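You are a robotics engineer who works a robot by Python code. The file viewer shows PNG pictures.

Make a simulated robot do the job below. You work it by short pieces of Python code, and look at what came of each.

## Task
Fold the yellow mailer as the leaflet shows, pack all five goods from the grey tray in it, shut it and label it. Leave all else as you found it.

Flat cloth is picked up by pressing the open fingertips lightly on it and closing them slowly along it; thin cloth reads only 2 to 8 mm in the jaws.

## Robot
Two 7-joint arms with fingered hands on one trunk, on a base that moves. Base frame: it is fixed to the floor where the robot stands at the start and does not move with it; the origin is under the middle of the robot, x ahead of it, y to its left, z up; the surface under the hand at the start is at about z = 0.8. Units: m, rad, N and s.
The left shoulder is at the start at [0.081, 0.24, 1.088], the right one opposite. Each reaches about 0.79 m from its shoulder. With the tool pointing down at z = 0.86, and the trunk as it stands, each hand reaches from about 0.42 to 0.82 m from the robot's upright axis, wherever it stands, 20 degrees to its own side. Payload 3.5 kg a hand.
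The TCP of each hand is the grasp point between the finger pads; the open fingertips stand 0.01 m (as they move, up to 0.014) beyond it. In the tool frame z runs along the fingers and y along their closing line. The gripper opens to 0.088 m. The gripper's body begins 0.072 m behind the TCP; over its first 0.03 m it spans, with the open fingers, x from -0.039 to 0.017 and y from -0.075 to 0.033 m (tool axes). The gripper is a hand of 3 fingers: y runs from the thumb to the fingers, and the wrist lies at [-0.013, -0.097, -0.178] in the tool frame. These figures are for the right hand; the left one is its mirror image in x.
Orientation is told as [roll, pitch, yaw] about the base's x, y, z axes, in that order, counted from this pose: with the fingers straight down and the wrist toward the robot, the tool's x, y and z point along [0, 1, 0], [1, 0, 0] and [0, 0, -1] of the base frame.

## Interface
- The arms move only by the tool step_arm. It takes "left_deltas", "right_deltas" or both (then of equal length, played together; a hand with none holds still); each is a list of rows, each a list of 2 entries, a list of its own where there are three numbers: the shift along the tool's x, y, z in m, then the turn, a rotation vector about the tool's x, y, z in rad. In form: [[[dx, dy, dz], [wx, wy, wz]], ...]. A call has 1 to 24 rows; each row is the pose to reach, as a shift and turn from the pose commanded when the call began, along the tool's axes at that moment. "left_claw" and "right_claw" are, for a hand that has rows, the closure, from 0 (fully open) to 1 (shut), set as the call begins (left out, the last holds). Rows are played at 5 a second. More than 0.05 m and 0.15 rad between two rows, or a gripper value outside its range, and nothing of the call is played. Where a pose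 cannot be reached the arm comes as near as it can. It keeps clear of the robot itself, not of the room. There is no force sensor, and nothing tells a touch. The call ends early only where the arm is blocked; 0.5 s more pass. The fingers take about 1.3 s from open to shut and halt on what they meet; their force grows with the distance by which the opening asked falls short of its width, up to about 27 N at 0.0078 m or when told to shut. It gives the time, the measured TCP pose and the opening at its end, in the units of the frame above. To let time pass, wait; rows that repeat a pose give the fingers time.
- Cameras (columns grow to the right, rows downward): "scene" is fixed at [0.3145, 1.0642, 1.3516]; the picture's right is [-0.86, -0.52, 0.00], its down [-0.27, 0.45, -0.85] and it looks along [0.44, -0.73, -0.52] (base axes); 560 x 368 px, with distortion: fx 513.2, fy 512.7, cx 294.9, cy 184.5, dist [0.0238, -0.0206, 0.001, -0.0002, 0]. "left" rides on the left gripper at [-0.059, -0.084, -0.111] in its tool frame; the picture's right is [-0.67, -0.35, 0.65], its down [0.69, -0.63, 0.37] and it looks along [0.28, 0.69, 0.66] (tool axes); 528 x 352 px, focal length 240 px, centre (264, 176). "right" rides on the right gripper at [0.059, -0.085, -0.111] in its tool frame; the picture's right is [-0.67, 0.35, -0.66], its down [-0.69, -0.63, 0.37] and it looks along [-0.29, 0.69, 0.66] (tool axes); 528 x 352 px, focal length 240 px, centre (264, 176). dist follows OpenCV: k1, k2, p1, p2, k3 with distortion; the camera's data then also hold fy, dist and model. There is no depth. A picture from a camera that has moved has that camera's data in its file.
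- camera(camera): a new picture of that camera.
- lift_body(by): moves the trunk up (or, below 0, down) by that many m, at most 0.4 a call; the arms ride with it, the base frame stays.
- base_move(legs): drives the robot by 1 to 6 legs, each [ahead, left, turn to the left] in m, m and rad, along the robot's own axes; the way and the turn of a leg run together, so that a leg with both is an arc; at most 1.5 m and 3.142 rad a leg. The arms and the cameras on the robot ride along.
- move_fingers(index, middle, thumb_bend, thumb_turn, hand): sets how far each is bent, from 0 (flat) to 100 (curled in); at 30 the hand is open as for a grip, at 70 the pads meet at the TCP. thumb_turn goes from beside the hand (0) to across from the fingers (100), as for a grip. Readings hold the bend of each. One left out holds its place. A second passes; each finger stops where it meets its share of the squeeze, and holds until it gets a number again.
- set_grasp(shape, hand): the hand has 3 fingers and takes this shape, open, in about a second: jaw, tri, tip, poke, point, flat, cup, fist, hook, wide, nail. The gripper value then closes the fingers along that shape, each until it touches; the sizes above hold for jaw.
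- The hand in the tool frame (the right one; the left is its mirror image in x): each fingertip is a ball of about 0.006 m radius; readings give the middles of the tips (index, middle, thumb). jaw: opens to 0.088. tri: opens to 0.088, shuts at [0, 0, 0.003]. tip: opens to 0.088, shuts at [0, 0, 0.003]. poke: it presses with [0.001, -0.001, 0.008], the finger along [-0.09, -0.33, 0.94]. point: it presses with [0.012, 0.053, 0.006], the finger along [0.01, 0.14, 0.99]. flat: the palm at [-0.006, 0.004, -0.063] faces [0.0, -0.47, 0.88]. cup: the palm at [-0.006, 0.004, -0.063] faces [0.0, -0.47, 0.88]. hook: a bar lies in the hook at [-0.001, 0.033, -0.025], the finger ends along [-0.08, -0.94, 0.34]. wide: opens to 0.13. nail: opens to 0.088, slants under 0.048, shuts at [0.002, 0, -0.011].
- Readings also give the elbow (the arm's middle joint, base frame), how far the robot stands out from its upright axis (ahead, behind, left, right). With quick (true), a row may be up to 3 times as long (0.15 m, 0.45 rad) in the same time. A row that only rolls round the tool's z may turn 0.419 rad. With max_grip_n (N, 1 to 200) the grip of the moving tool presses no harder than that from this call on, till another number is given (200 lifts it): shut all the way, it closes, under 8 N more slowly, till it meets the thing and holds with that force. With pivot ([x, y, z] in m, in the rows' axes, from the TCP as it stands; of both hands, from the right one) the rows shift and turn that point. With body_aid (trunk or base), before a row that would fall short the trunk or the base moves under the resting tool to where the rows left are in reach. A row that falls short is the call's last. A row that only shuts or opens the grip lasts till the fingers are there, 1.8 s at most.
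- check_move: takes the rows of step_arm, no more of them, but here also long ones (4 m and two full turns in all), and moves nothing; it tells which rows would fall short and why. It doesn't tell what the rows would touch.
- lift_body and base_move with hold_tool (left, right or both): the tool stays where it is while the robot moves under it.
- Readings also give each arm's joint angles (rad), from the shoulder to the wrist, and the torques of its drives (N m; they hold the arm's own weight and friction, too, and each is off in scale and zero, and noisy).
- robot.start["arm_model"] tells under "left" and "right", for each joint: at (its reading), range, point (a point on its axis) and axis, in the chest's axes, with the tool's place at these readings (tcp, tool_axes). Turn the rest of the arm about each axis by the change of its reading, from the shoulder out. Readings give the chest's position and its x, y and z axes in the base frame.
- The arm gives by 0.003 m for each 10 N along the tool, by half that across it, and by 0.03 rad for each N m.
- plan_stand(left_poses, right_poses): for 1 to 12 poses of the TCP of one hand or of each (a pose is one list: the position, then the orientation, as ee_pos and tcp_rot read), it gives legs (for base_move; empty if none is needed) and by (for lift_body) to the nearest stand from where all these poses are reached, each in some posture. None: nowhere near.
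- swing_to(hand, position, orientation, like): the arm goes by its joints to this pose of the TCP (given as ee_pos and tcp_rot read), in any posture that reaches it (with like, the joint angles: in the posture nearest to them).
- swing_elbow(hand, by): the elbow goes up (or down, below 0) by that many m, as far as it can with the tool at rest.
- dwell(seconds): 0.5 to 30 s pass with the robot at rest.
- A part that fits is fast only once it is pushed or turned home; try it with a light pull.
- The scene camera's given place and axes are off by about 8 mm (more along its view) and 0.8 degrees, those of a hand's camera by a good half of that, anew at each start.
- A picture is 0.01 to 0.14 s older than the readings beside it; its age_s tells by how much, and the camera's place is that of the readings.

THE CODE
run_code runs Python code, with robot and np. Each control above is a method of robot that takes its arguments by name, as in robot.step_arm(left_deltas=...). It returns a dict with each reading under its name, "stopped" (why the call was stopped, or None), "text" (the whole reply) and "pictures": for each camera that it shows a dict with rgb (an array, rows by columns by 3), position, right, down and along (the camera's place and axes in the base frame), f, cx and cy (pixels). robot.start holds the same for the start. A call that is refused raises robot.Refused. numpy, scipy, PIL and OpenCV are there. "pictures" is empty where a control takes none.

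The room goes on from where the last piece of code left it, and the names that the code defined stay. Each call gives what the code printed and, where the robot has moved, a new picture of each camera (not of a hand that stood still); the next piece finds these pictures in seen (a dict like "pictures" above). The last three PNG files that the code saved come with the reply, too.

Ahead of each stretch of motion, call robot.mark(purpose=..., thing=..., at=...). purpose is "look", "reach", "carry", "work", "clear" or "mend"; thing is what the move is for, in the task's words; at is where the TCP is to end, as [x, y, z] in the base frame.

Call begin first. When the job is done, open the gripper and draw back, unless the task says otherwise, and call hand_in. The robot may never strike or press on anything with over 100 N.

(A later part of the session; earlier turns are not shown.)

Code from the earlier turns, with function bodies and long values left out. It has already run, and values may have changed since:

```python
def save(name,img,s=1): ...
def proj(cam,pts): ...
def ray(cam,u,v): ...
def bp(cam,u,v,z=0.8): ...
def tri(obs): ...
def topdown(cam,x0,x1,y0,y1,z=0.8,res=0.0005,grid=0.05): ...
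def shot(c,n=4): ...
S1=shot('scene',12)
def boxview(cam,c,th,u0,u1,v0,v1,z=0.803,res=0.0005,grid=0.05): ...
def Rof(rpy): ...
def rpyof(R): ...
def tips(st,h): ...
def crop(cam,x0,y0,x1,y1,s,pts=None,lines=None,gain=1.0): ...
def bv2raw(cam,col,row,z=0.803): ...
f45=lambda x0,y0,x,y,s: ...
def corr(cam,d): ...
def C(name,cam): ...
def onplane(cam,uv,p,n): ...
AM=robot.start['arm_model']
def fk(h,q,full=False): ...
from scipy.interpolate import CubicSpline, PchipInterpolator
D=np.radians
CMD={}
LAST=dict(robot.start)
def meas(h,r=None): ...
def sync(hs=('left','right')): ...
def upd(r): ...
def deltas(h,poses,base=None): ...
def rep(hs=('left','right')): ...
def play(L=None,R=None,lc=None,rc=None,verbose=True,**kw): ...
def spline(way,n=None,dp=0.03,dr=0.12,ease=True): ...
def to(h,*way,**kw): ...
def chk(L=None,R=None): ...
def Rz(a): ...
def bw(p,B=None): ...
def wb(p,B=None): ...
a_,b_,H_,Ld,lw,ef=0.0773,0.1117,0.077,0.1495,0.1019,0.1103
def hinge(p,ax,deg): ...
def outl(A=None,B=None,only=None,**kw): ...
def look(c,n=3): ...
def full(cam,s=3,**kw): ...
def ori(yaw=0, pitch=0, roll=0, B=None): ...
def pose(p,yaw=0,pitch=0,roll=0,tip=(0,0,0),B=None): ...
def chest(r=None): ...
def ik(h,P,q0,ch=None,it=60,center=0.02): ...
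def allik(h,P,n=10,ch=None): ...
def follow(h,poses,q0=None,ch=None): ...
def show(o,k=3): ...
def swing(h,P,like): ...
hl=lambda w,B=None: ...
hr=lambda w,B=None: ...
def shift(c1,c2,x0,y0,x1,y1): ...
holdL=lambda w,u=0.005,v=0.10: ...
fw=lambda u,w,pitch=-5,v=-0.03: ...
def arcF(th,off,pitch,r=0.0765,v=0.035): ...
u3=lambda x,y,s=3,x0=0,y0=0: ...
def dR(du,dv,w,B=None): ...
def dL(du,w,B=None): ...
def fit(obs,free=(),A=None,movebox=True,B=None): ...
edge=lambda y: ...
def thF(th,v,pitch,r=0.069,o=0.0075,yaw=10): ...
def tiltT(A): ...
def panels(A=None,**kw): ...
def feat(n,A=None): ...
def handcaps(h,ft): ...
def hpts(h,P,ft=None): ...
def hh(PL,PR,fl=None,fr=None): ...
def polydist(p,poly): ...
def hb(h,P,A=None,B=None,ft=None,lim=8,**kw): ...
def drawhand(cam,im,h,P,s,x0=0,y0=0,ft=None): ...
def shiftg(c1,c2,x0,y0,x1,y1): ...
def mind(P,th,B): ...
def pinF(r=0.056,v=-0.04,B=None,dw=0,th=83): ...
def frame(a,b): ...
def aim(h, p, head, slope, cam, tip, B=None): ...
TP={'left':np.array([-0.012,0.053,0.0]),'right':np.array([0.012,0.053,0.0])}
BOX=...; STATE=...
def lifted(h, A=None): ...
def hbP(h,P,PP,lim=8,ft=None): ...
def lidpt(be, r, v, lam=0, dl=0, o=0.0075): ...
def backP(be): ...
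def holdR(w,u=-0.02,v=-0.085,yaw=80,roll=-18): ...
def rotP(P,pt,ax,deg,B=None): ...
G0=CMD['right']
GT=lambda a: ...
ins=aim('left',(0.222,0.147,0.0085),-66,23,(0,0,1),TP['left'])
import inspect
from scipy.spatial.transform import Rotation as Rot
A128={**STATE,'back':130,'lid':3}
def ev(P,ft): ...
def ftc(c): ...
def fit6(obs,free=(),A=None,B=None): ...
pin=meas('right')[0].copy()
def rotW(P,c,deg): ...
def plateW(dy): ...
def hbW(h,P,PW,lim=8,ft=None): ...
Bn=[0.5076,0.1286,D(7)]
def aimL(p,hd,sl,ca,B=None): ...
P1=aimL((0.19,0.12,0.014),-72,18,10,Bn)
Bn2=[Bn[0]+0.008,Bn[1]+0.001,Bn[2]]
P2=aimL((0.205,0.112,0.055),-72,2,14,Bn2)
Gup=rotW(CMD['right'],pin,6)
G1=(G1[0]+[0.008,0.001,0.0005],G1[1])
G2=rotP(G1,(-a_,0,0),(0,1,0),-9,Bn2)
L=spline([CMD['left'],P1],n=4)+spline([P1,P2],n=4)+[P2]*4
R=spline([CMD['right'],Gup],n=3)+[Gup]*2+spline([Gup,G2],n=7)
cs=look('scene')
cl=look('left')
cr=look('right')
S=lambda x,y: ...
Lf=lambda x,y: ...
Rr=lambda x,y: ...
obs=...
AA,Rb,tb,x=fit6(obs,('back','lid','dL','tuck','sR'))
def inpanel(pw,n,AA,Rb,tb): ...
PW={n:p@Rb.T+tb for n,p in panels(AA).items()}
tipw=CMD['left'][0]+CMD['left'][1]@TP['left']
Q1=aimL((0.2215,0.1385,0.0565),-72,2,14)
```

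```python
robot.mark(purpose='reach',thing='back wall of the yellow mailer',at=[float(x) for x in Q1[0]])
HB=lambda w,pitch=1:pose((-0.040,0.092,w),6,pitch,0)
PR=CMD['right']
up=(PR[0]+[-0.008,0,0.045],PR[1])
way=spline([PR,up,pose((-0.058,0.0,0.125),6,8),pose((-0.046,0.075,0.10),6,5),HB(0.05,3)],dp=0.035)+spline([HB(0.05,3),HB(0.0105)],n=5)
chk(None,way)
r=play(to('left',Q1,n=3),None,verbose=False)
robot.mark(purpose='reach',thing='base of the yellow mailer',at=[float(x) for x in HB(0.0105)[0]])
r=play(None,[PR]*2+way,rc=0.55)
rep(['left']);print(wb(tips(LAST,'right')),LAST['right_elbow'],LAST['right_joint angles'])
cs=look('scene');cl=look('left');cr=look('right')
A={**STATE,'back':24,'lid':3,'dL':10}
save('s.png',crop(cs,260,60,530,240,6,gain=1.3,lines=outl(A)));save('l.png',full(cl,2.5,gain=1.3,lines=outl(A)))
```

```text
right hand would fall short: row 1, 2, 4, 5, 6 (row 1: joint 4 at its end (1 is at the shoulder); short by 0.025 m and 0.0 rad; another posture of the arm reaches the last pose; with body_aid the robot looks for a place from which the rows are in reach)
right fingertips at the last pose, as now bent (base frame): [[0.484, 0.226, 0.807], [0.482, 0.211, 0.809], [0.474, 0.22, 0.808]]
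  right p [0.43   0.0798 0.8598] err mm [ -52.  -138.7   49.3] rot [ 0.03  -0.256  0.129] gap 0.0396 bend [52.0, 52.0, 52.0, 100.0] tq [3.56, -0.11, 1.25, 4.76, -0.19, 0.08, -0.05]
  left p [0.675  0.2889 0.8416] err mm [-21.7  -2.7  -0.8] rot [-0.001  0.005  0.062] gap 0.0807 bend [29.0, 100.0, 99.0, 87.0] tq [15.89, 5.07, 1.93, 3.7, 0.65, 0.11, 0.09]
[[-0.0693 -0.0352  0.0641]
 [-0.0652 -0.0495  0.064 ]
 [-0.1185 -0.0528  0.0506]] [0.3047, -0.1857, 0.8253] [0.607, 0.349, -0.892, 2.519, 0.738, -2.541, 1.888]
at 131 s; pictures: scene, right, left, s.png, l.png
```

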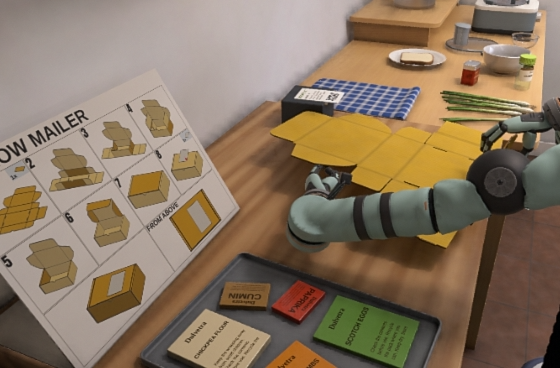

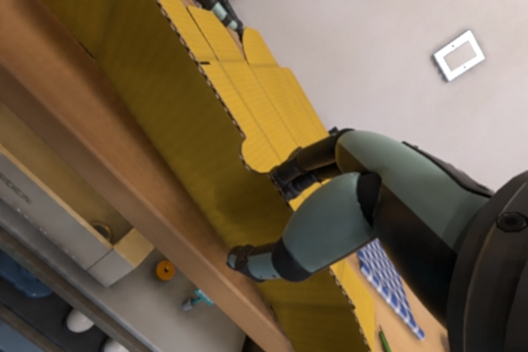

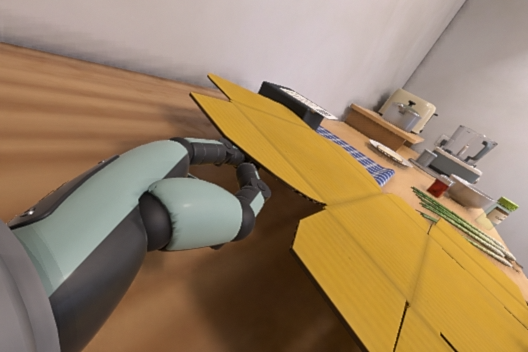

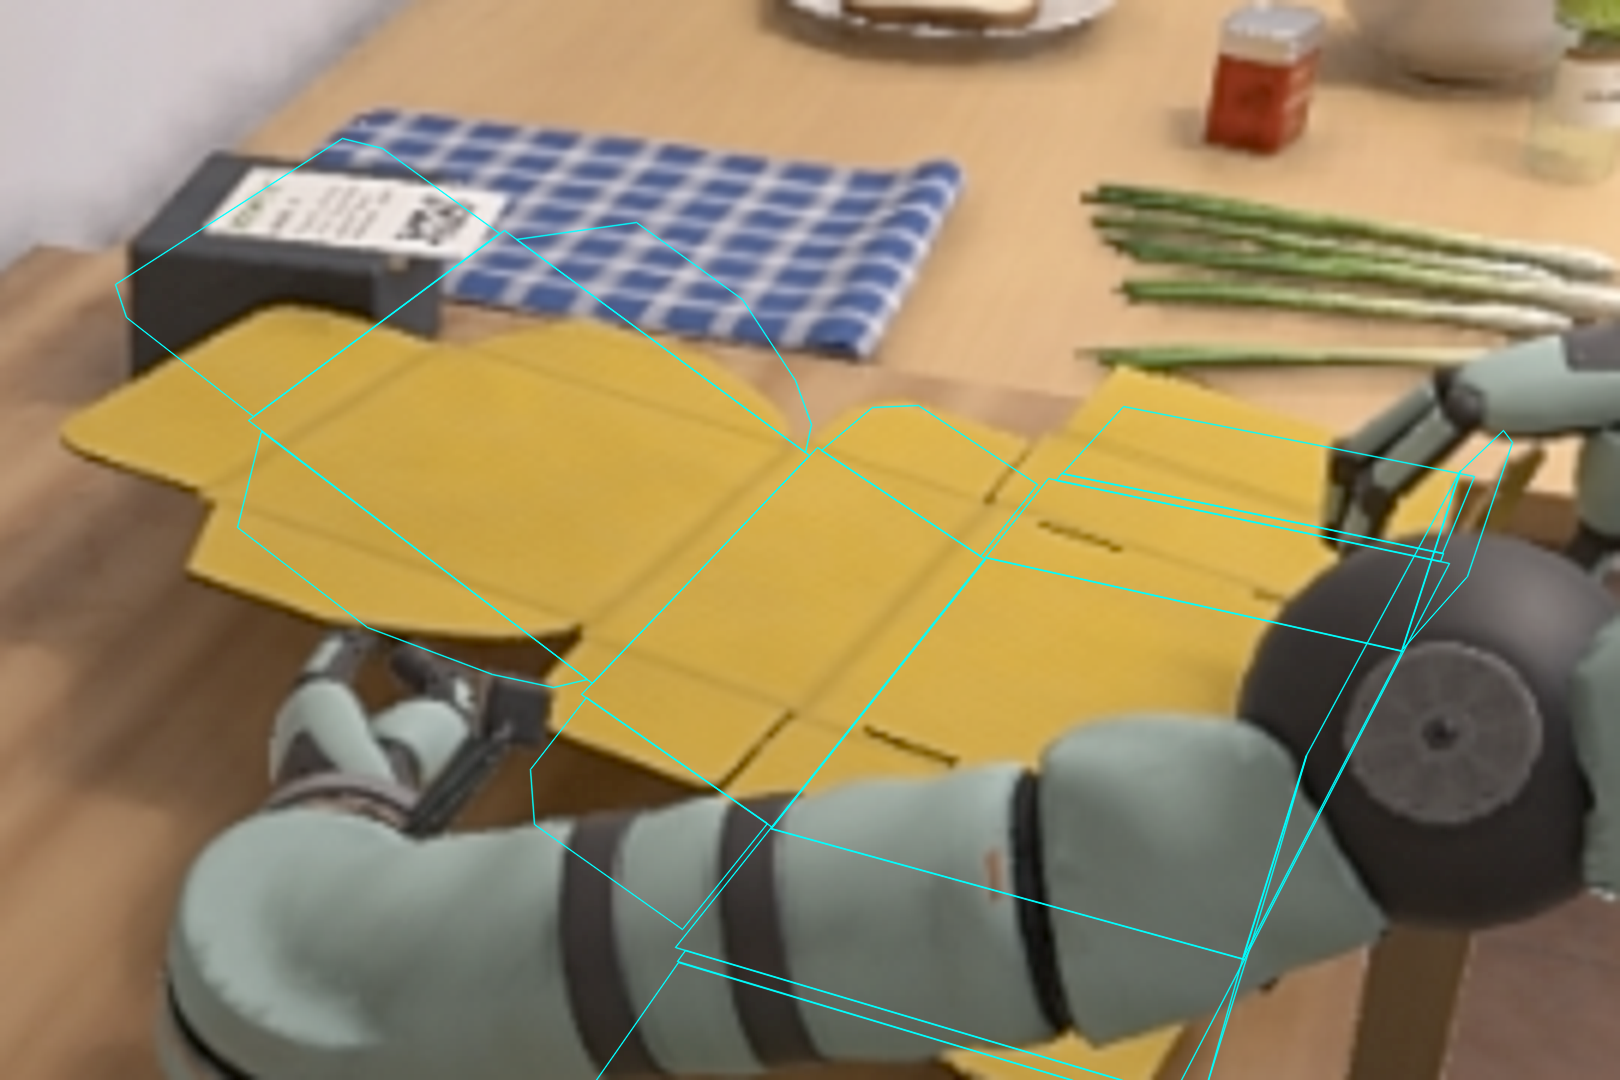

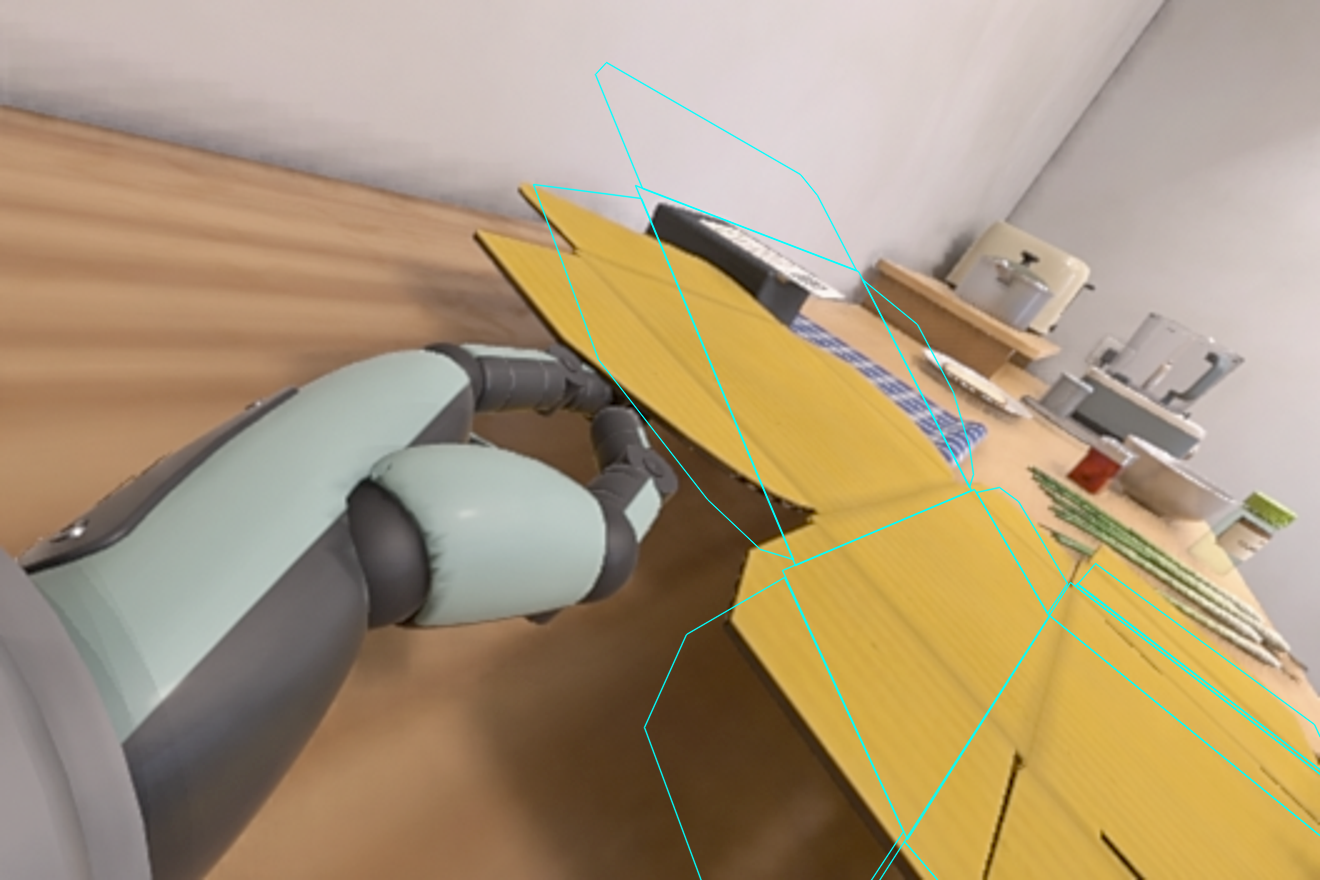

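```python
print(r['text'][:1800])
print(LAST['left_joint angles'],LAST['left_elbow'],LAST['chest position'],LAST['chest axes'],LAST['trunk travel left (down, up)'])
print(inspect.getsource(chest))
o=follow('left',[Q1,Q1]);show(o,1)
print(AM['left']['range'])
```

```text
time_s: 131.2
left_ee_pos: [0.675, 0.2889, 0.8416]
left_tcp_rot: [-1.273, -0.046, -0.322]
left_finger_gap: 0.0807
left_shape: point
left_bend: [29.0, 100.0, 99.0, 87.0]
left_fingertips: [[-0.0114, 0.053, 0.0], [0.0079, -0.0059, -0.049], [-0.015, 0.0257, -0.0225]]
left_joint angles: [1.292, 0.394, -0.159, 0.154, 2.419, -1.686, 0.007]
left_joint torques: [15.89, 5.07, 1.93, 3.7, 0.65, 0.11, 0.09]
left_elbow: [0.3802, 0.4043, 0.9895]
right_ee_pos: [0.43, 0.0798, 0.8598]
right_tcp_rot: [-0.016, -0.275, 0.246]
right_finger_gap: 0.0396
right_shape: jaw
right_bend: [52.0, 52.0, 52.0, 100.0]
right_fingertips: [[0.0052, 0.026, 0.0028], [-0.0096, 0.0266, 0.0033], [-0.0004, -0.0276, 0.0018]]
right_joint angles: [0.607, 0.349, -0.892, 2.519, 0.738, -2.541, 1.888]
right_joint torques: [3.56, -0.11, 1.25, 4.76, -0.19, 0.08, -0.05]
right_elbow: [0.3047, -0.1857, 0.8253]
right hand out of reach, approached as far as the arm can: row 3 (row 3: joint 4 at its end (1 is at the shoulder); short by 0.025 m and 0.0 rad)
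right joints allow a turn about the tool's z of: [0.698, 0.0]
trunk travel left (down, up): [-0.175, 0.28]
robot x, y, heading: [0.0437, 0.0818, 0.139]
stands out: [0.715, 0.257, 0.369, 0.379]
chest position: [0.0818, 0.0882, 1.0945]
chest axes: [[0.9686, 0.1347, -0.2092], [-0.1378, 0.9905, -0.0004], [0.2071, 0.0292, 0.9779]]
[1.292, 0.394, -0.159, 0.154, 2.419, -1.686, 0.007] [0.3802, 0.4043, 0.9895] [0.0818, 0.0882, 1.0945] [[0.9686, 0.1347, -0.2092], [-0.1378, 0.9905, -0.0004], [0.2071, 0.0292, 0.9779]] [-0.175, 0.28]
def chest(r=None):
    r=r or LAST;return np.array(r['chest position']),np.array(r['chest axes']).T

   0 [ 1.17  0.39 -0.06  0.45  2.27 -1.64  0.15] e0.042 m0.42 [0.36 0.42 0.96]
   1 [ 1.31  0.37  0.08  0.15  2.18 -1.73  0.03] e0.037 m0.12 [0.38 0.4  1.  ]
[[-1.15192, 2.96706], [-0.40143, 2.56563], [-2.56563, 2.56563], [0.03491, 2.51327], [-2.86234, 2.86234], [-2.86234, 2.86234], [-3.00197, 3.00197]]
at 131 s; pictures: none, as the robot has not moved
```

```python
import re
def cmdpose(h):
    r=robot.check_move(**{h+'_deltas':[[[0,0,0],[0,0,0]]]});m=re.search(h+r' fingertips at the last pose.*?: (\[\[.*?\]\])',r['text']);return np.array(eval(m.group(1))),r['text']
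for h in ('left','right'): print(cmdpose(h)[0].tolist(),np.round(tips(LAST,h),3).tolist())
sync()
def play(L=None,R=None,lc=None,rc=None,verbose=True,check=True,**kw):
    n=max(len(L or []),len(R or []));P={}
    if L: P['left']=list(L)+[L[-1]]*(n-len(L))
    if R: P['right']=list(R)+[R[-1]]*(n-len(R))
    if check:
        idx=np.unique(np.linspace(0,n-1,min(n,24)).round().astype(int))
        t=robot.check_move(**{h+'_deltas':deltas(h,[P[h][i] for i in idx]) for h in P})['text']
        if 'every row is in reach' not in t: raise RuntimeError(t[:700])
    k=int(np.ceil(n/24));b=np.linspace(0,n,k+1).round().astype(int)
    for i in range(k):
        a=dict(kw)
        for h in P: a[h+'_deltas']=deltas(h,P[h][b[i]:b[i+1]])
        if i==0:
            if lc is not None:a['left_claw']=float(lc)
            if rc is not None:a['right_claw']=float(rc)
        r=upd(robot.step_arm(**a))
        for h in P: CMD[h]=P[h][b[i+1]-1]
        if r['stopped'] or 'out of reach' in r['text']:
            print('STOPPED',r['stopped'],[l for l in r['text'].split('\n') if 'reach' in l or 'back' in l]);rep(P.keys());sync(tuple(P.keys()));raise RuntimeError('short')
    if verbose: rep(P.keys())
    return r
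def chestAt(dx=0,dy=0,dth=0,dz=0):
    x,y,th=LAST['robot x, y, heading'];c=np.array([x,y,0]);cp,cR=chest();Rw=Rz(D(dth))
    return (c+Rz(th)@np.array([dx,dy,dz])+Rw@(cp-c),Rw@cR)
def fol(h,Ps,ch=None,k=3):
    o=follow(h,[CMD[h]]*3+list(Ps),ch=ch)[2:];print('  ',h,'max e %.3f'%max(x[1] for x in o),'q4',np.round([x[0][3] for x in o[::k]],2),'min margin %.2f'%min(x[2] for x in o),'elbow',np.round(o[-1][3],2));return o
wayR=spline([CMD['right'],pose((-0.09,-0.045,0.105),10,6),pose((-0.058,0.0,0.125),6,3),pose((-0.046,0.075,0.10),6,2),HB(0.05,1),HB(0.01,1),HB(0.01,8)])
wayL=spline([CMD['left'],backP(30)[0]])+[backP(b)[0] for b in range(37,129,7)]
for a in [(0,0,0),(0,0,-8),(0,0,-14),(0.02,0,-12)]:
    print(a);ch=chestAt(*a);fol('left',wayL,ch);fol('right',wayR,ch)
```

```text
[[0.72, 0.268, 0.857], [0.681, 0.336, 0.849], [0.701, 0.297, 0.866]] [[0.724, 0.269, 0.855], [0.685, 0.337, 0.848], [0.704, 0.297, 0.864]]
[[0.454, 0.09, 0.865], [0.458, 0.076, 0.866], [0.406, 0.073, 0.852]] [[0.454, 0.091, 0.864], [0.458, 0.077, 0.864], [0.405, 0.073, 0.851]]
(0, 0, 0)
   left max e 0.005 q4 [0.25 0.38 0.51 0.55 1.   1.3 ] min margin 0.14 elbow [0.32 0.47 0.93]
   right max e 0.024 q4 [2.49 2.37 2.02 1.82 1.82] min margin 0.00 elbow [ 0.31 -0.05  0.84]
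(0, 0, -8)
   left max e 1.637 q4 [0.03 0.03 0.03 0.03 0.03 0.03] min margin 0.00 elbow [0.07 0.58 0.99]
   right max e 0.016 q4 [2.39 2.25 1.89 1.68 1.69] min margin 0.00 elbow [ 0.35 -0.08  0.89]
(0, 0, -14)
   left max e 1.527 q4 [0.03 0.03 0.03 0.03 0.03 1.55] min margin 0.00 elbow [0.43 0.24 1.25]
   right max e 0.003 q4 [2.31 2.16 1.8  1.59 1.6 ] min margin 0.00 elbow [ 0.38 -0.09  0.96]
(0.02, 0, -12)
   left max e 1.511 q4 [0.03 0.03 0.03 0.03 0.03 1.61] min margin 0.00 elbow [0.43 0.24 1.26]
   right max e 0.029 q4 [2.39 2.25 1.89 1.68 1.69] min margin 0.00 elbow [ 0.37 -0.09  0.91]
at 131 s; pictures: scene
```

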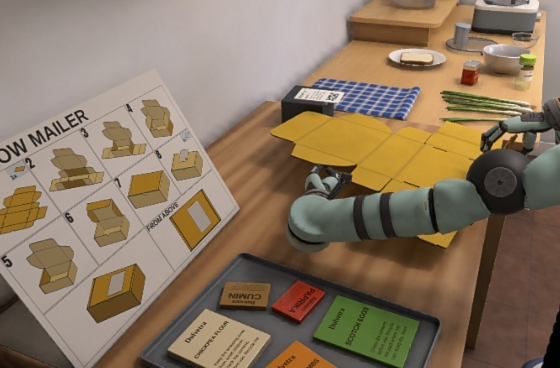

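```python
def sync(hs=('left','right')):
    for h in hs:
        P=meas(h);d=(cmdpose(h)[0]-tips(LAST,h)).mean(0);CMD[h]=(P[0]+(d if np.linalg.norm(d)>0.002 else 0),P[1])
sync()
S=lambda x,y:u3(x,y,6,260,60);Lf=lambda x,y:u3(x,y,2.5)
obs=[(cs,'B2L',S(865,729)),(cs,'B1L',S(957,763)),(cs,'B2R',S(1040,523)),(cs,'B1R',S(1122,549)),(cs,'F1R',S(1254,593)),
(cs,('lid',3),S(202,494)),(cs,('lid',2),S(436,344)),(cs,('lid',0),S(583,626)),(cs,('dL',4),S(187,568)),(cs,('dL',3),S(322,616)),(cs,('iR',1),S(1120,366)),
(cl,('lid',3),Lf(578,251)),(cl,('dL',4),Lf(477,230)),(cl,('lid',0),Lf(818,513)),(cl,'B2L',Lf(1103,833))]
AA,Rb,tb,x=fit6(obs,('back','lid','dL','sR'))
print(inpanel(tips(LAST,'left'),'dL',AA,Rb,tb))
for n in ('base','front'): print(n,np.round(wb(panels(AA)[n]@Rb.T+tb),3).tolist())
sh=chest()[0]+chest()[1]@np.array(AM['left']['point'][1]);shR=chest()[0]+chest()[1]@np.array(AM['right']['point'][1])
wr=lambda h,P:P[0]+P[1]@np.array([0.013 if h=='left' else -0.013,-0.097,-0.178])
print(sh,shR,np.linalg.norm(wr('left',CMD['left'])-sh),np.linalg.norm(wr('right',CMD['right'])-shR),np.linalg.norm(wr('left',P2)-sh),np.linalg.norm(wr('left',ins)-sh))
```

```text
xy [0.5234 0.1236] yaw 1.3 dz 0.0239 rx,ry [ 5.2 -5.8] {'back': np.float64(0.2), 'lid': np.float64(-0.2), 'dL': np.float64(5.4), 'sR': np.float64(3.8)} res [-1.3  0.5 -1.1  0.2 -0.1  0.3 -0.3  0.1 -0.2 -0.4 -0.1  0.8  1.8  0.1  0.4  0.8  0.1  0.6  1.4  1.   0.3  0.1 -1.5 -1.   0.8 -0.1  0.7  0.1  0.2 -0.5]
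(array([[ 0.205 ,  0.1423, -0.0027],
       [ 0.1667,  0.2108, -0.0119],
       [ 0.1867,  0.1716,  0.0054]]), array([-0.0089, -0.0245, -0.0037]))
base [[0.075, 0.108, 0.044], [0.079, -0.114, 0.024], [-0.075, -0.115, 0.008], [-0.079, 0.107, 0.029]]
front [[-0.078, 0.106, 0.028], [-0.074, -0.114, 0.008], [-0.088, -0.121, 0.081], [-0.092, 0.099, 0.101]]
[0.0937 0.331  1.0879] [ 0.1715 -0.1341  1.112 ] 0.5984243496412638 0.23545072894913502 0.5752439539439596 0.5524477890125137
at 131 s; pictures: scene
```

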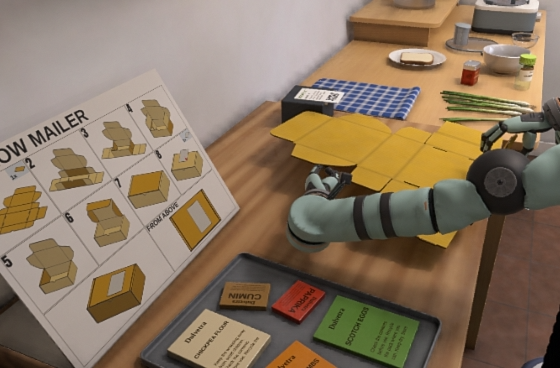

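```python
BOX[:]=[0.5240,0.1255,D(1.3)]
PW={n:p@Rb.T+tb for n,p in panels(AA).items()}
ftR=np.array(LAST['right_fingertips'])
keys=[CMD['right'],pose((-0.088,0.0,0.075),9,9),pose((-0.088,0.04,0.118),7,4),pose((-0.060,0.072,0.125),6,2),pose((-0.044,0.088,0.09),6,1),HB(0.05,1)]
wayR=spline(keys,dp=0.03)
for P in wayR: print(np.round(wb(P[0]),3),hbW('right',P,PW,6))
chk(None,wayR+[HB(0.01,1),HB(0.01,8)])
def wdist(P): return np.linalg.norm(wr('left',P)-sh)
for be,rr,v,lam,dl in [(30,0.138,0.138,5,14),(45,0.135,0.125,8,14),(60,0.128,0.112,9,10),(80,0.105,0.095,6,3),(100,0.076,0.09,0,0),(115,0.07,0.088,0,0),(130,0.067,0.088,0,0)]:
    best=[]
    for hd in (-60,-68,-76,-84,-92,-100,-108):
      for sl in (-5,3,12,22,35):
        for ca in (be-10,be+5,70):
            P=aimL(lidpt(be,rr,v,lam,dl),hd,sl,ca)
            if wdist(P)>0.578 or wr('left',P)[2]<0.86: continue
            d=hb('left',P,{**STATE,'back':be,'lid':lam,'dL':dl},lim=3);m=min([x for k,x in d.items() if not k.endswith('ix3')]+[3]);best.append((m,hd,sl,ca,round(wdist(P),3)))
    print(be,sorted(best,key=lambda t:(-t[0],t[4]))[:5])
```

```text
[-0.091 -0.021  0.065] {}
[-0.088  0.     0.075] {}
[-0.088  0.019  0.095] {}
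[-0.088  0.037  0.117] {}
[-0.074  0.059  0.123] {}
[-0.056  0.076  0.122] {}
[-0.045  0.087  0.096] {'front:th2': 3, 'front:th3': 5}
[-0.041  0.091  0.073] {'front:th2': 1, 'front:th3': 2}
[-0.04   0.092  0.05 ] {'front:th1': 2, 'front:th2': -2, 'front:th3': -1}
right hand would fall short: row 3, 4, 5, 6, 7 (row 3: the arm would meet the robot's body; short by 0.005 m and 0.0 rad; another posture of the arm reaches the last pose; with body_aid the robot looks for a place from which the rows are in reach)
right fingertips at the last pose, as now bent (base frame): [[0.508, 0.224, 0.812], [0.51, 0.209, 0.812], [0.456, 0.213, 0.805]]
30 [(3, -60, -5, 20, np.float64(0.562)), (1, -60, 3, 20, np.float64(0.55)), (0, -60, -5, 35, np.float64(0.559)), (-1, -68, 12, 20, np.float64(0.57)), (-2, -60, 12, 20, np.float64(0.54))]
45 [(-1, -60, -5, 35, np.float64(0.524)), (-2, -68, 3, 35, np.float64(0.543)), (-3, -76, 12, 35, np.float64(0.565)), (-5, -60, 3, 35, np.float64(0.513)), (-5, -68, 12, 35, np.float64(0.534))]
60 [(-3, -76, 3, 50, np.float64(0.538)), (-4, -84, -5, 65, np.float64(0.577)), (-4, -84, -5, 70, np.float64(0.577)), (-5, -68, -5, 50, np.float64(0.518)), (-5, -76, -5, 50, np.float64(0.548))]
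80 [(-1, -100, 22, 85, np.float64(0.567)), (-3, -100, 35, 85, np.float64(0.553)), (-3, -100, 22, 70, np.float64(0.568)), (-3, -100, 22, 70, np.float64(0.568)), (-5, -100, 35, 70, np.float64(0.554))]
100 [(3, -108, 35, 90, np.float64(0.552)), (3, -108, 35, 105, np.float64(0.552)), (3, -108, 35, 70, np.float64(0.553)), (3, -108, 22, 90, np.float64(0.571)), (3, -108, 22, 105, np.float64(0.571))]
115 [(3, -100, 35, 105, np.float64(0.511)), (3, -100, 35, 120, np.float64(0.512)), (3, -100, 35, 70, np.float64(0.512)), (3, -100, 22, 105, np.float64(0.529)), (3, -108, 35, 105, np.float64(0.536))]
130 [(3, -84, 35, 120, np.float64(0.448)), (3, -84, 35, 135, np.float64(0.449)), (3, -92, 35, 120, np.float64(0.474)), (3, -92, 35, 70, np.float64(0.474)), (3, -92, 35, 135, np.float64(0.475))]
at 131 s; pictures: scene
```

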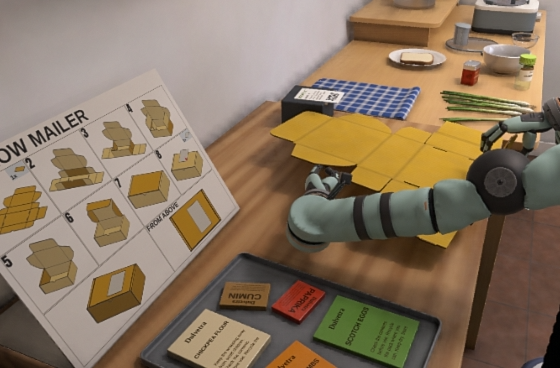

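```python
def ok(L=None,R=None):
    n=max(len(L or []),len(R or []));a={}
    for h,P in (('left',L),('right',R)):
        if P:
            P=list(P)+[P[-1]]*(n-len(P));idx=np.unique(np.linspace(0,n-1,min(n,24)).round().astype(int));a[h+'_deltas']=deltas(h,[P[i] for i in idx])
    t=robot.check_move(**a)['text'];return 'OK' if 'every row is in reach' in t else ' | '.join(l[:170] for l in t.split('\n') if 'short' in l)
for y1,y2,yf,vf in [(9,7,6,0.092),(20,25,6,0.092),(25,35,12,0.092),(25,35,20,0.08),(30,45,12,0.08)]:
    Hf=lambda w,p=1:pose((-0.040,vf,w),yf,p,0)
    keys=[CMD['right'],pose((-0.088,0.0,0.075),y1,6),pose((-0.085,0.035,0.118),y2,0),pose((-0.060,0.07,0.125),y2,0),pose((-0.044,vf-0.004,0.09),(y2+yf)/2,0),Hf(0.05)]
    w=spline(keys,dp=0.03);print(y1,y2,yf,vf,ok(None,w+[Hf(0.03),Hf(0.01),Hf(0.01,8)]))
print(allik('right',HB(0.01,4),12))
```

```text
9 7 6 0.092 right hand would fall short: row 3, 4, 5, 6, 7 (row 3: the arm would meet the robot's body; short by 0.016 m and 0.035 rad; another posture of the arm reaches the last po
20 25 6 0.092 right hand would fall short: row 4, 5, 6, 7 (row 4: the arm would meet the robot's body; short by 0.014 m and 0.035 rad; another posture of the arm reaches the last pose;
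25 35 12 0.092 OK
25 35 20 0.08 OK
30 45 12 0.08 OK
{(-1, 1, 1): (array([ 1.7766,  0.3289, -1.6878,  1.832 ,  1.3357, -1.7791,  2.6231]), np.float64(0.3788285161574225), array([ 0.465 , -0.0583,  1.0937])), (1, -1, 1): (array([ 1.1463,  0.2099, -1.114 ,  1.8241,  2.5165,  2.3134, -2.5439]), np.float64(0.34586975516583474), array([ 0.4103, -0.0882,  0.9188]))}
at 131 s; pictures: scene
```

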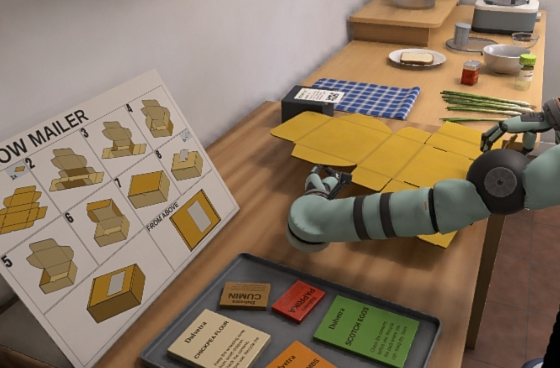

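```python
HB=lambda w,p=1:pose((-0.040,0.092,w),12,p,0)
keys=[CMD['right'],pose((-0.088,0.0,0.075),25,6),pose((-0.085,0.035,0.118),35,0),pose((-0.058,0.07,0.125),35,0),pose((-0.042,0.088,0.09),23,0),HB(0.05)]
wayR=spline(keys,dp=0.03)+spline([HB(0.05),HB(0.0055)],n=5)
print([hbW('right',P,PW,1) for P in wayR[:-4]])
LB={30:(0.138,0.138,-62,1,20,5,14),45:(0.135,0.125,-68,3,35,8,14),60:(0.128,0.112,-78,5,52,9,10),80:(0.105,0.095,-96,20,72,6,3),100:(0.076,0.09,-104,33,78,0,0),115:(0.07,0.088,-100,36,78,0,0),131:(0.067,0.088,-94,38,78,0,0)}
fK2=PchipInterpolator(list(LB),np.array(list(LB.values()),float))
def backP(be):
    r,v,hd,sl,ca,lam,dl=fK2(be);return aimL(lidpt(be,r,v,lam,dl),hd,sl,ca),dict(back=be,lid=lam,dL=dl)
print(wb(backP(30)[0][0]+backP(30)[0][1]@TP['left']))
L=[CMD['left']]*(len(wayR)-3)+spline([CMD['left'],backP(30)[0]],n=3)
print(ok(L+[backP(b)[0] for b in range(36,131,6)],wayR))
robot.mark(purpose='reach',thing='base of the yellow mailer',at=[float(x) for x in HB(0.0055)[0]])
r=play(L,wayR)
print(wb(tips(LAST,'right')),LAST['right_elbow'],LAST['right_joint angles'])
cs=look('scene');cl=look('left');cr=look('right')
A={**STATE,**backP(30)[1]}
save('s.png',crop(cs,260,40,530,240,5,gain=1.3,lines=outl(A)));save('l.png',full(cl,2.5,gain=1.3,lines=outl(A)));save('r.png',full(cr,2.5,gain=1.3,lines=outl(A)))
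```

```text
[{}, {}, {}, {}, {}, {}, {}, {}, {}, {}, {'front:th2': -1, 'front:th3': 0}, {'base:ix3': -2, 'base:mid3': -1, 'front:th2': -3, 'front:th3': -1, 'sL:ix3': 1}]
[0.1931 0.138  0.0767]
OK
  left p [0.6647 0.2833 0.8588] err mm [-0.3 -0.2 -0.3] rot [ 0.005 -0.003  0.007] gap 0.0807 bend [29.0, 100.0, 99.0, 87.0] tq [15.74, 5.47, 4.84, 5.05, 1.14, 0.4, 0.0]
  right p [0.483  0.2164 0.814 ] err mm [ 1.1 -0.2  8.5] rot [ 0.002 -0.012  0.004] gap 0.041 bend [51.0, 52.0, 50.0, 100.0] tq [0.93, 0.63, -1.81, -1.2, 1.68, 0.5, -0.29]
[[-0.0145  0.1024  0.012 ]
 [-0.0111  0.0886  0.011 ]
 [-0.0658  0.0856  0.0114]] [0.4075, -0.0981, 0.9159] [1.124, 0.229, -1.061, 1.847, 1.063, -2.227, 2.114]
at 135 s; pictures: scene, right, left, s.png, l.png, r.png
```

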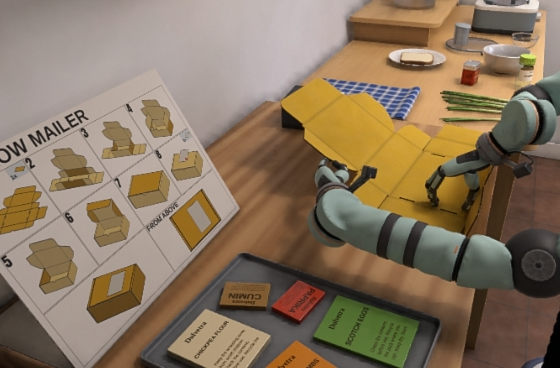

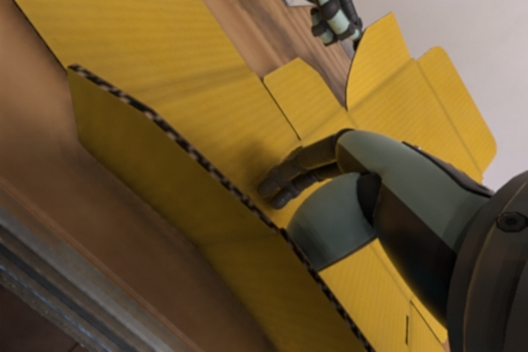

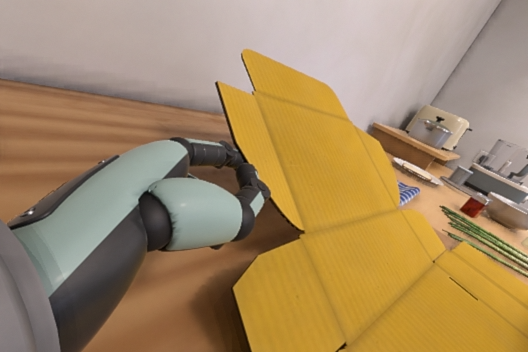

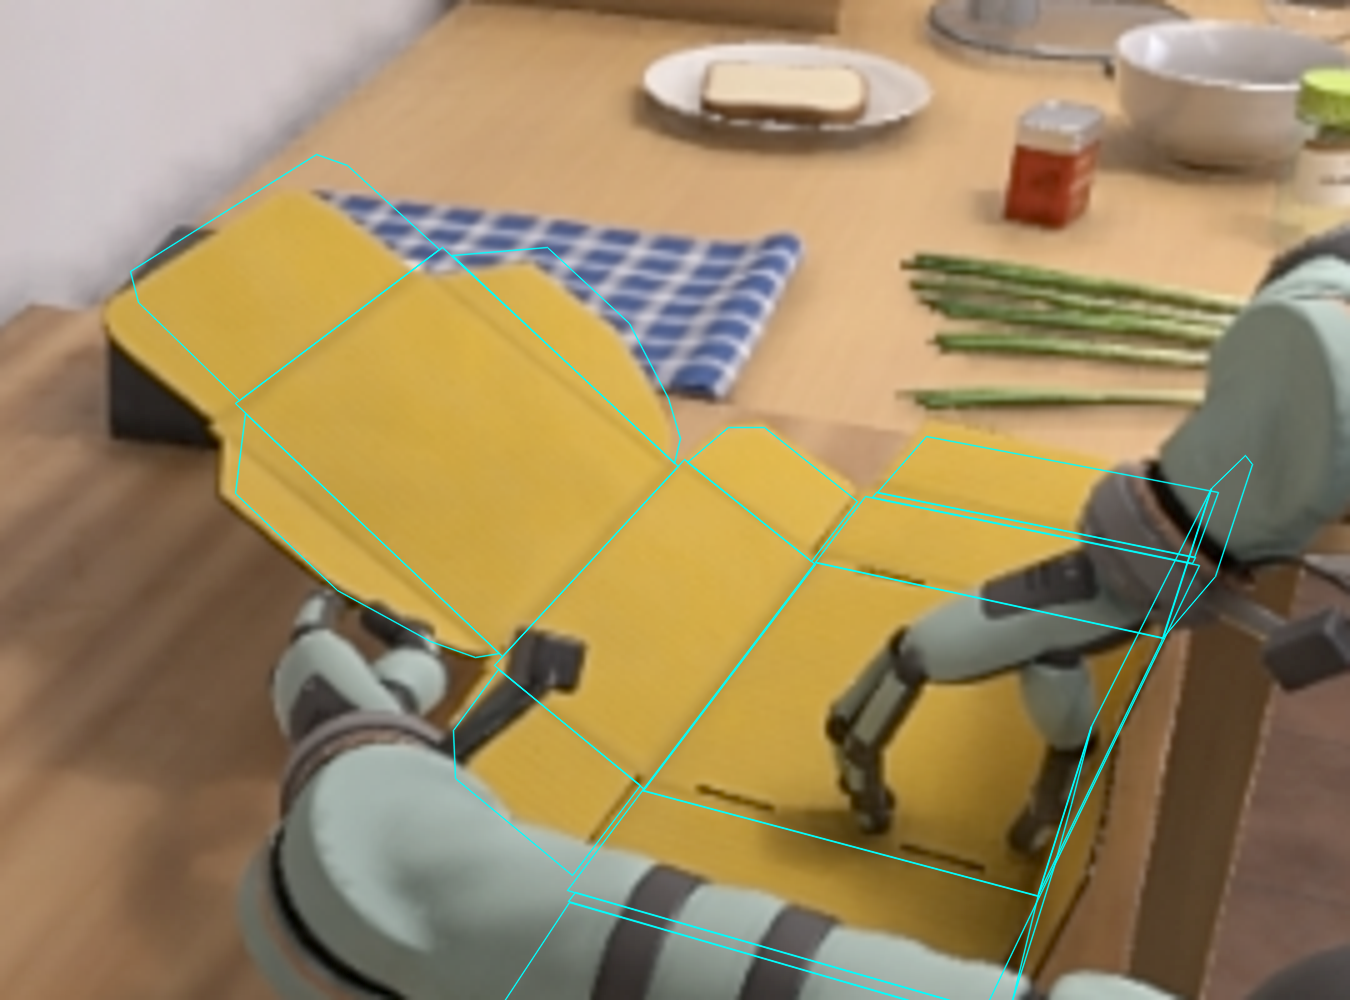

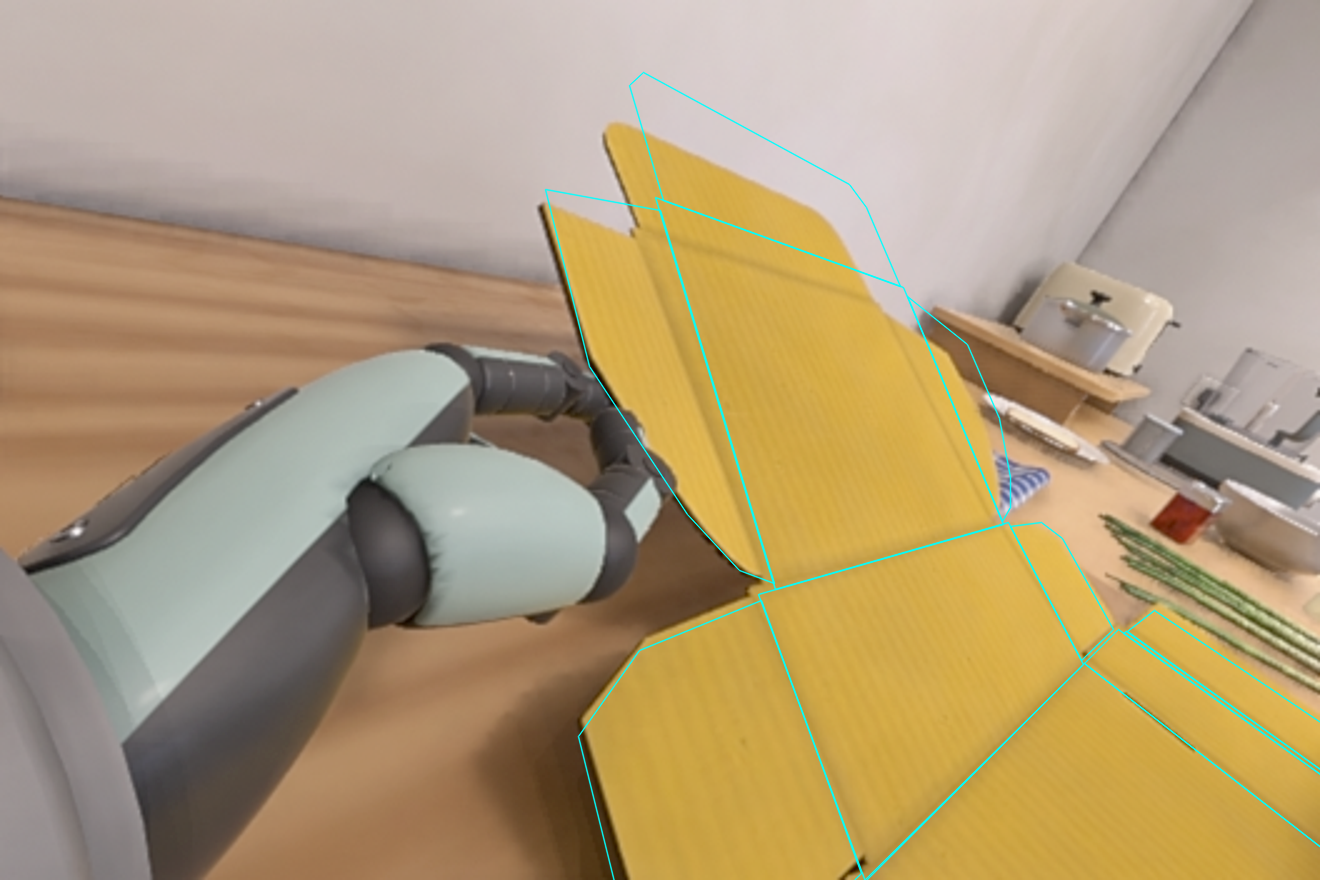

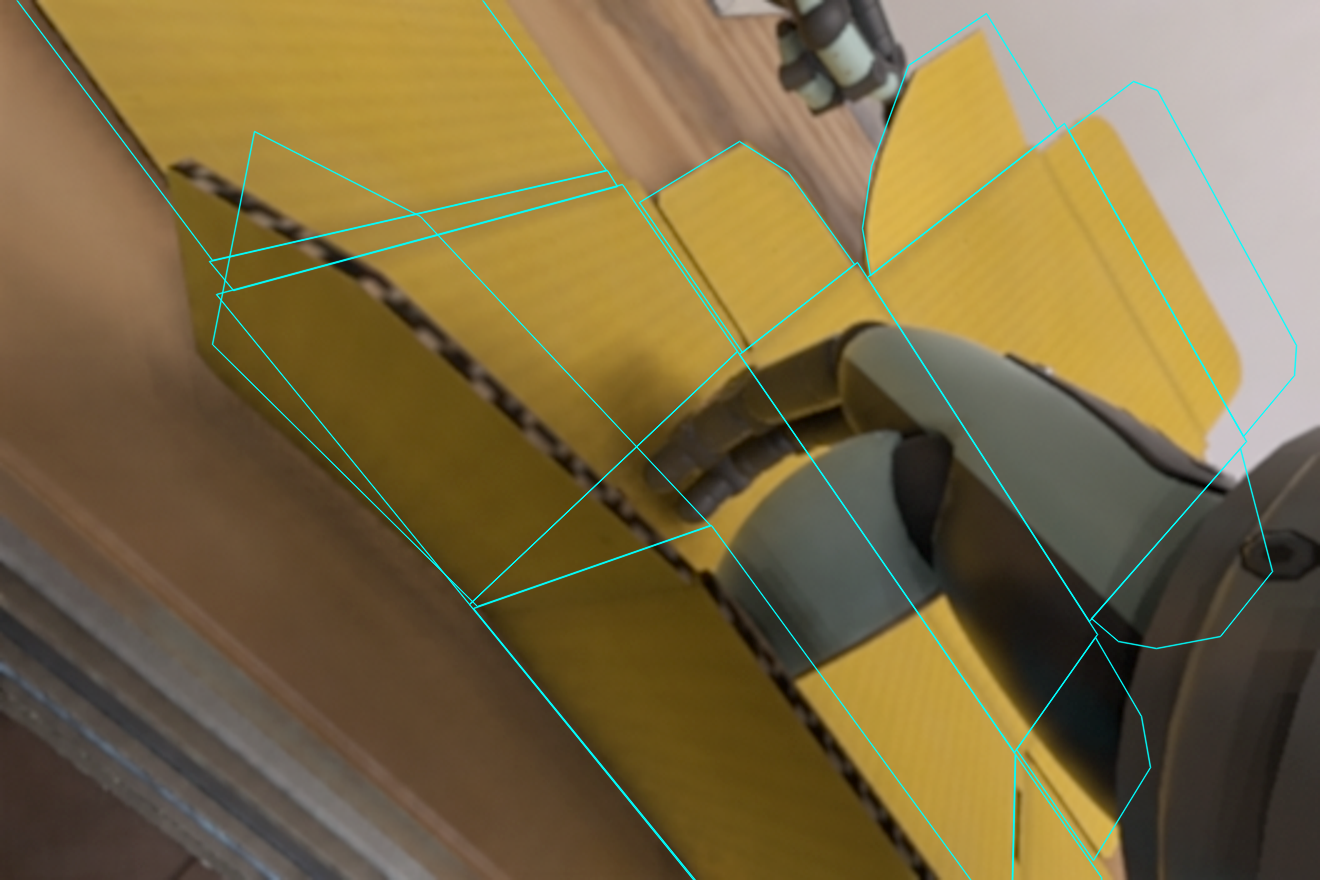

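```python
for p in (1,4,7): print(p,{k:v for k,v in hb('right',HB(0.014,p),{**STATE,'back':131},lim=6).items() if not k.startswith(('table','base'))})
LB[45]=(0.135,0.120,-68,3,35,3,20);LB[60]=(0.128,0.104,-78,5,52,5,14);LB[30]=(0.138,0.138,-62,1,20,5,14)
fK2=PchipInterpolator(list(LB),np.array(list(LB.values()),float))
bes=[33,37,42,47,52,57,62,67,72,77,82,87,92,97,102,107,112,117,121,125,128,130]
L=[backP(b)[0] for b in bes]
R=[HB(0.007+0.0015*np.clip((b-105)/25,0,1),1+3*np.clip((b-105)/25,0,1)) for b in bes]
robot.mark(purpose='work',thing='back wall of the yellow mailer',at=[float(x) for x in L[-1][0]])
r=play(L,R)
cs=look('scene');cl=look('left');cr=look('right')
A={**STATE,**backP(130)[1]}
save('s.png',crop(cs,300,10,560,250,5,gain=1.3,lines=outl(A)));save('l.png',full(cl,2.5,gain=1.3,lines=outl(A)));save('r.png',full(cr,2.5,gain=1.3,lines=outl(A)))
```

```text
1 {'front:th1': -6, 'front:th2': -7, 'front:th3': -5, 'lid:mid1': 4, 'lid:palm': -1, 'lid:ring': 3, 'lid:wrist': 2, 'tuck:wrist': -5, 'sL:ix3': 6, 'dL:palm': 4}
4 {'front:th1': -8, 'front:th2': -7, 'front:th3': -6, 'lid:palm': 1, 'tuck:wrist': 5}
7 {'front:th1': -10, 'front:th2': -8, 'front:th3': -7, 'lid:palm': 3}
Traceback (most recent call last):
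  File "code82", line 9, in <module>
    r=play(L,R)
  File "code77", line 22, in play
    r=upd(robot.step_arm(**a))
          ~~~~~~~~~~~~~~^^^^^
Refused: row 8 steps farther than a row can; nothing moved
at 135 s; pictures: scene
```

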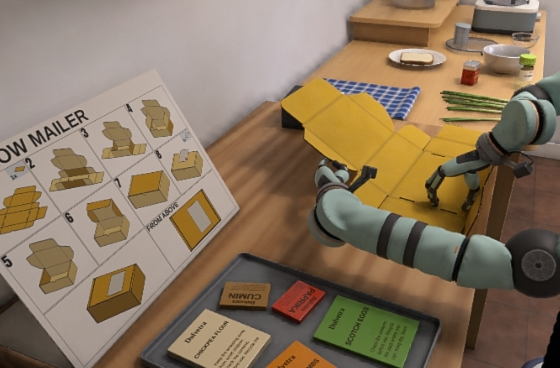

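```python
def stepmax(h,Ps):
    Ps=[CMD[h]]+list(Ps);return max(np.linalg.norm(a[0]-b[0]) for a,b in zip(Ps,Ps[1:])),max(Rot.from_matrix(a[1].T@b[1]).magnitude() for a,b in zip(Ps,Ps[1:]))
def resample(f,t0,t1,dp=0.025,dr=0.125,m=200):
    ts=np.linspace(t0,t1,m);Ps=[f(t) for t in ts]
    if not isinstance(Ps[0],list): Ps=[[p] for p in Ps]
    c=np.r_[0,np.cumsum([max(max(np.linalg.norm(a[0]-b[0])/dp,Rot.from_matrix(a[1].T@b[1]).magnitude()/dr) for a,b in zip(A,B)) for A,B in zip(Ps,Ps[1:])])]
    n=int(np.ceil(c[-1]));return list(np.interp(np.arange(1,n+1)/n*c[-1],c,ts))
bes=resample(lambda b:backP(b)[0],30,130,dp=0.014);print(np.round(bes))
L=[backP(b)[0] for b in bes]
R=[HB(0.007+0.001*np.clip((b-105)/25,0,1),1+2*np.clip((b-105)/25,0,1)) for b in bes]
print(stepmax('left',L))
robot.mark(purpose='work',thing='back wall of the yellow mailer',at=[float(x) for x in L[-1][0]])
r=play(L,R)
cs=look('scene');cl=look('left');cr=look('right')
A={**STATE,**backP(130)[1]}
save('s.png',crop(cs,300,10,560,250,5,gain=1.3,lines=outl(A)));save('l.png',full(cl,2.5,gain=1.3,lines=outl(A)));save('r.png',full(cr,2.5,gain=1.3,lines=outl(A)))
```

```text
[ 37.  42.  48.  52.  57.  61.  65.  69.  73.  77.  83.  90. 100. 110. 120. 130.]
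(np.float64(0.013295307554419294), 0.11870130095269574)
  left p [0.5615 0.267  0.8558] err mm [-1.6 -1.   5.8] rot [-0.022 -0.013 -0.001] gap 0.0 bend [30.0, 100.0, 99.0, 87.0] tq [8.75, 2.28, 0.54, 0.97, -1.22, -0.37, 0.06]
  right p [0.4796 0.2154 0.8135] err mm [-2.3 -1.2  5.5] rot [-0.002  0.007  0.004] gap 0.0382 bend [52.0, 52.0, 54.0, 100.0] tq [4.1, 0.98, 0.94, -0.16, 0.18, 0.15, -0.13]
at 138 s; pictures: scene, right, left, s.png, l.png, r.png
```

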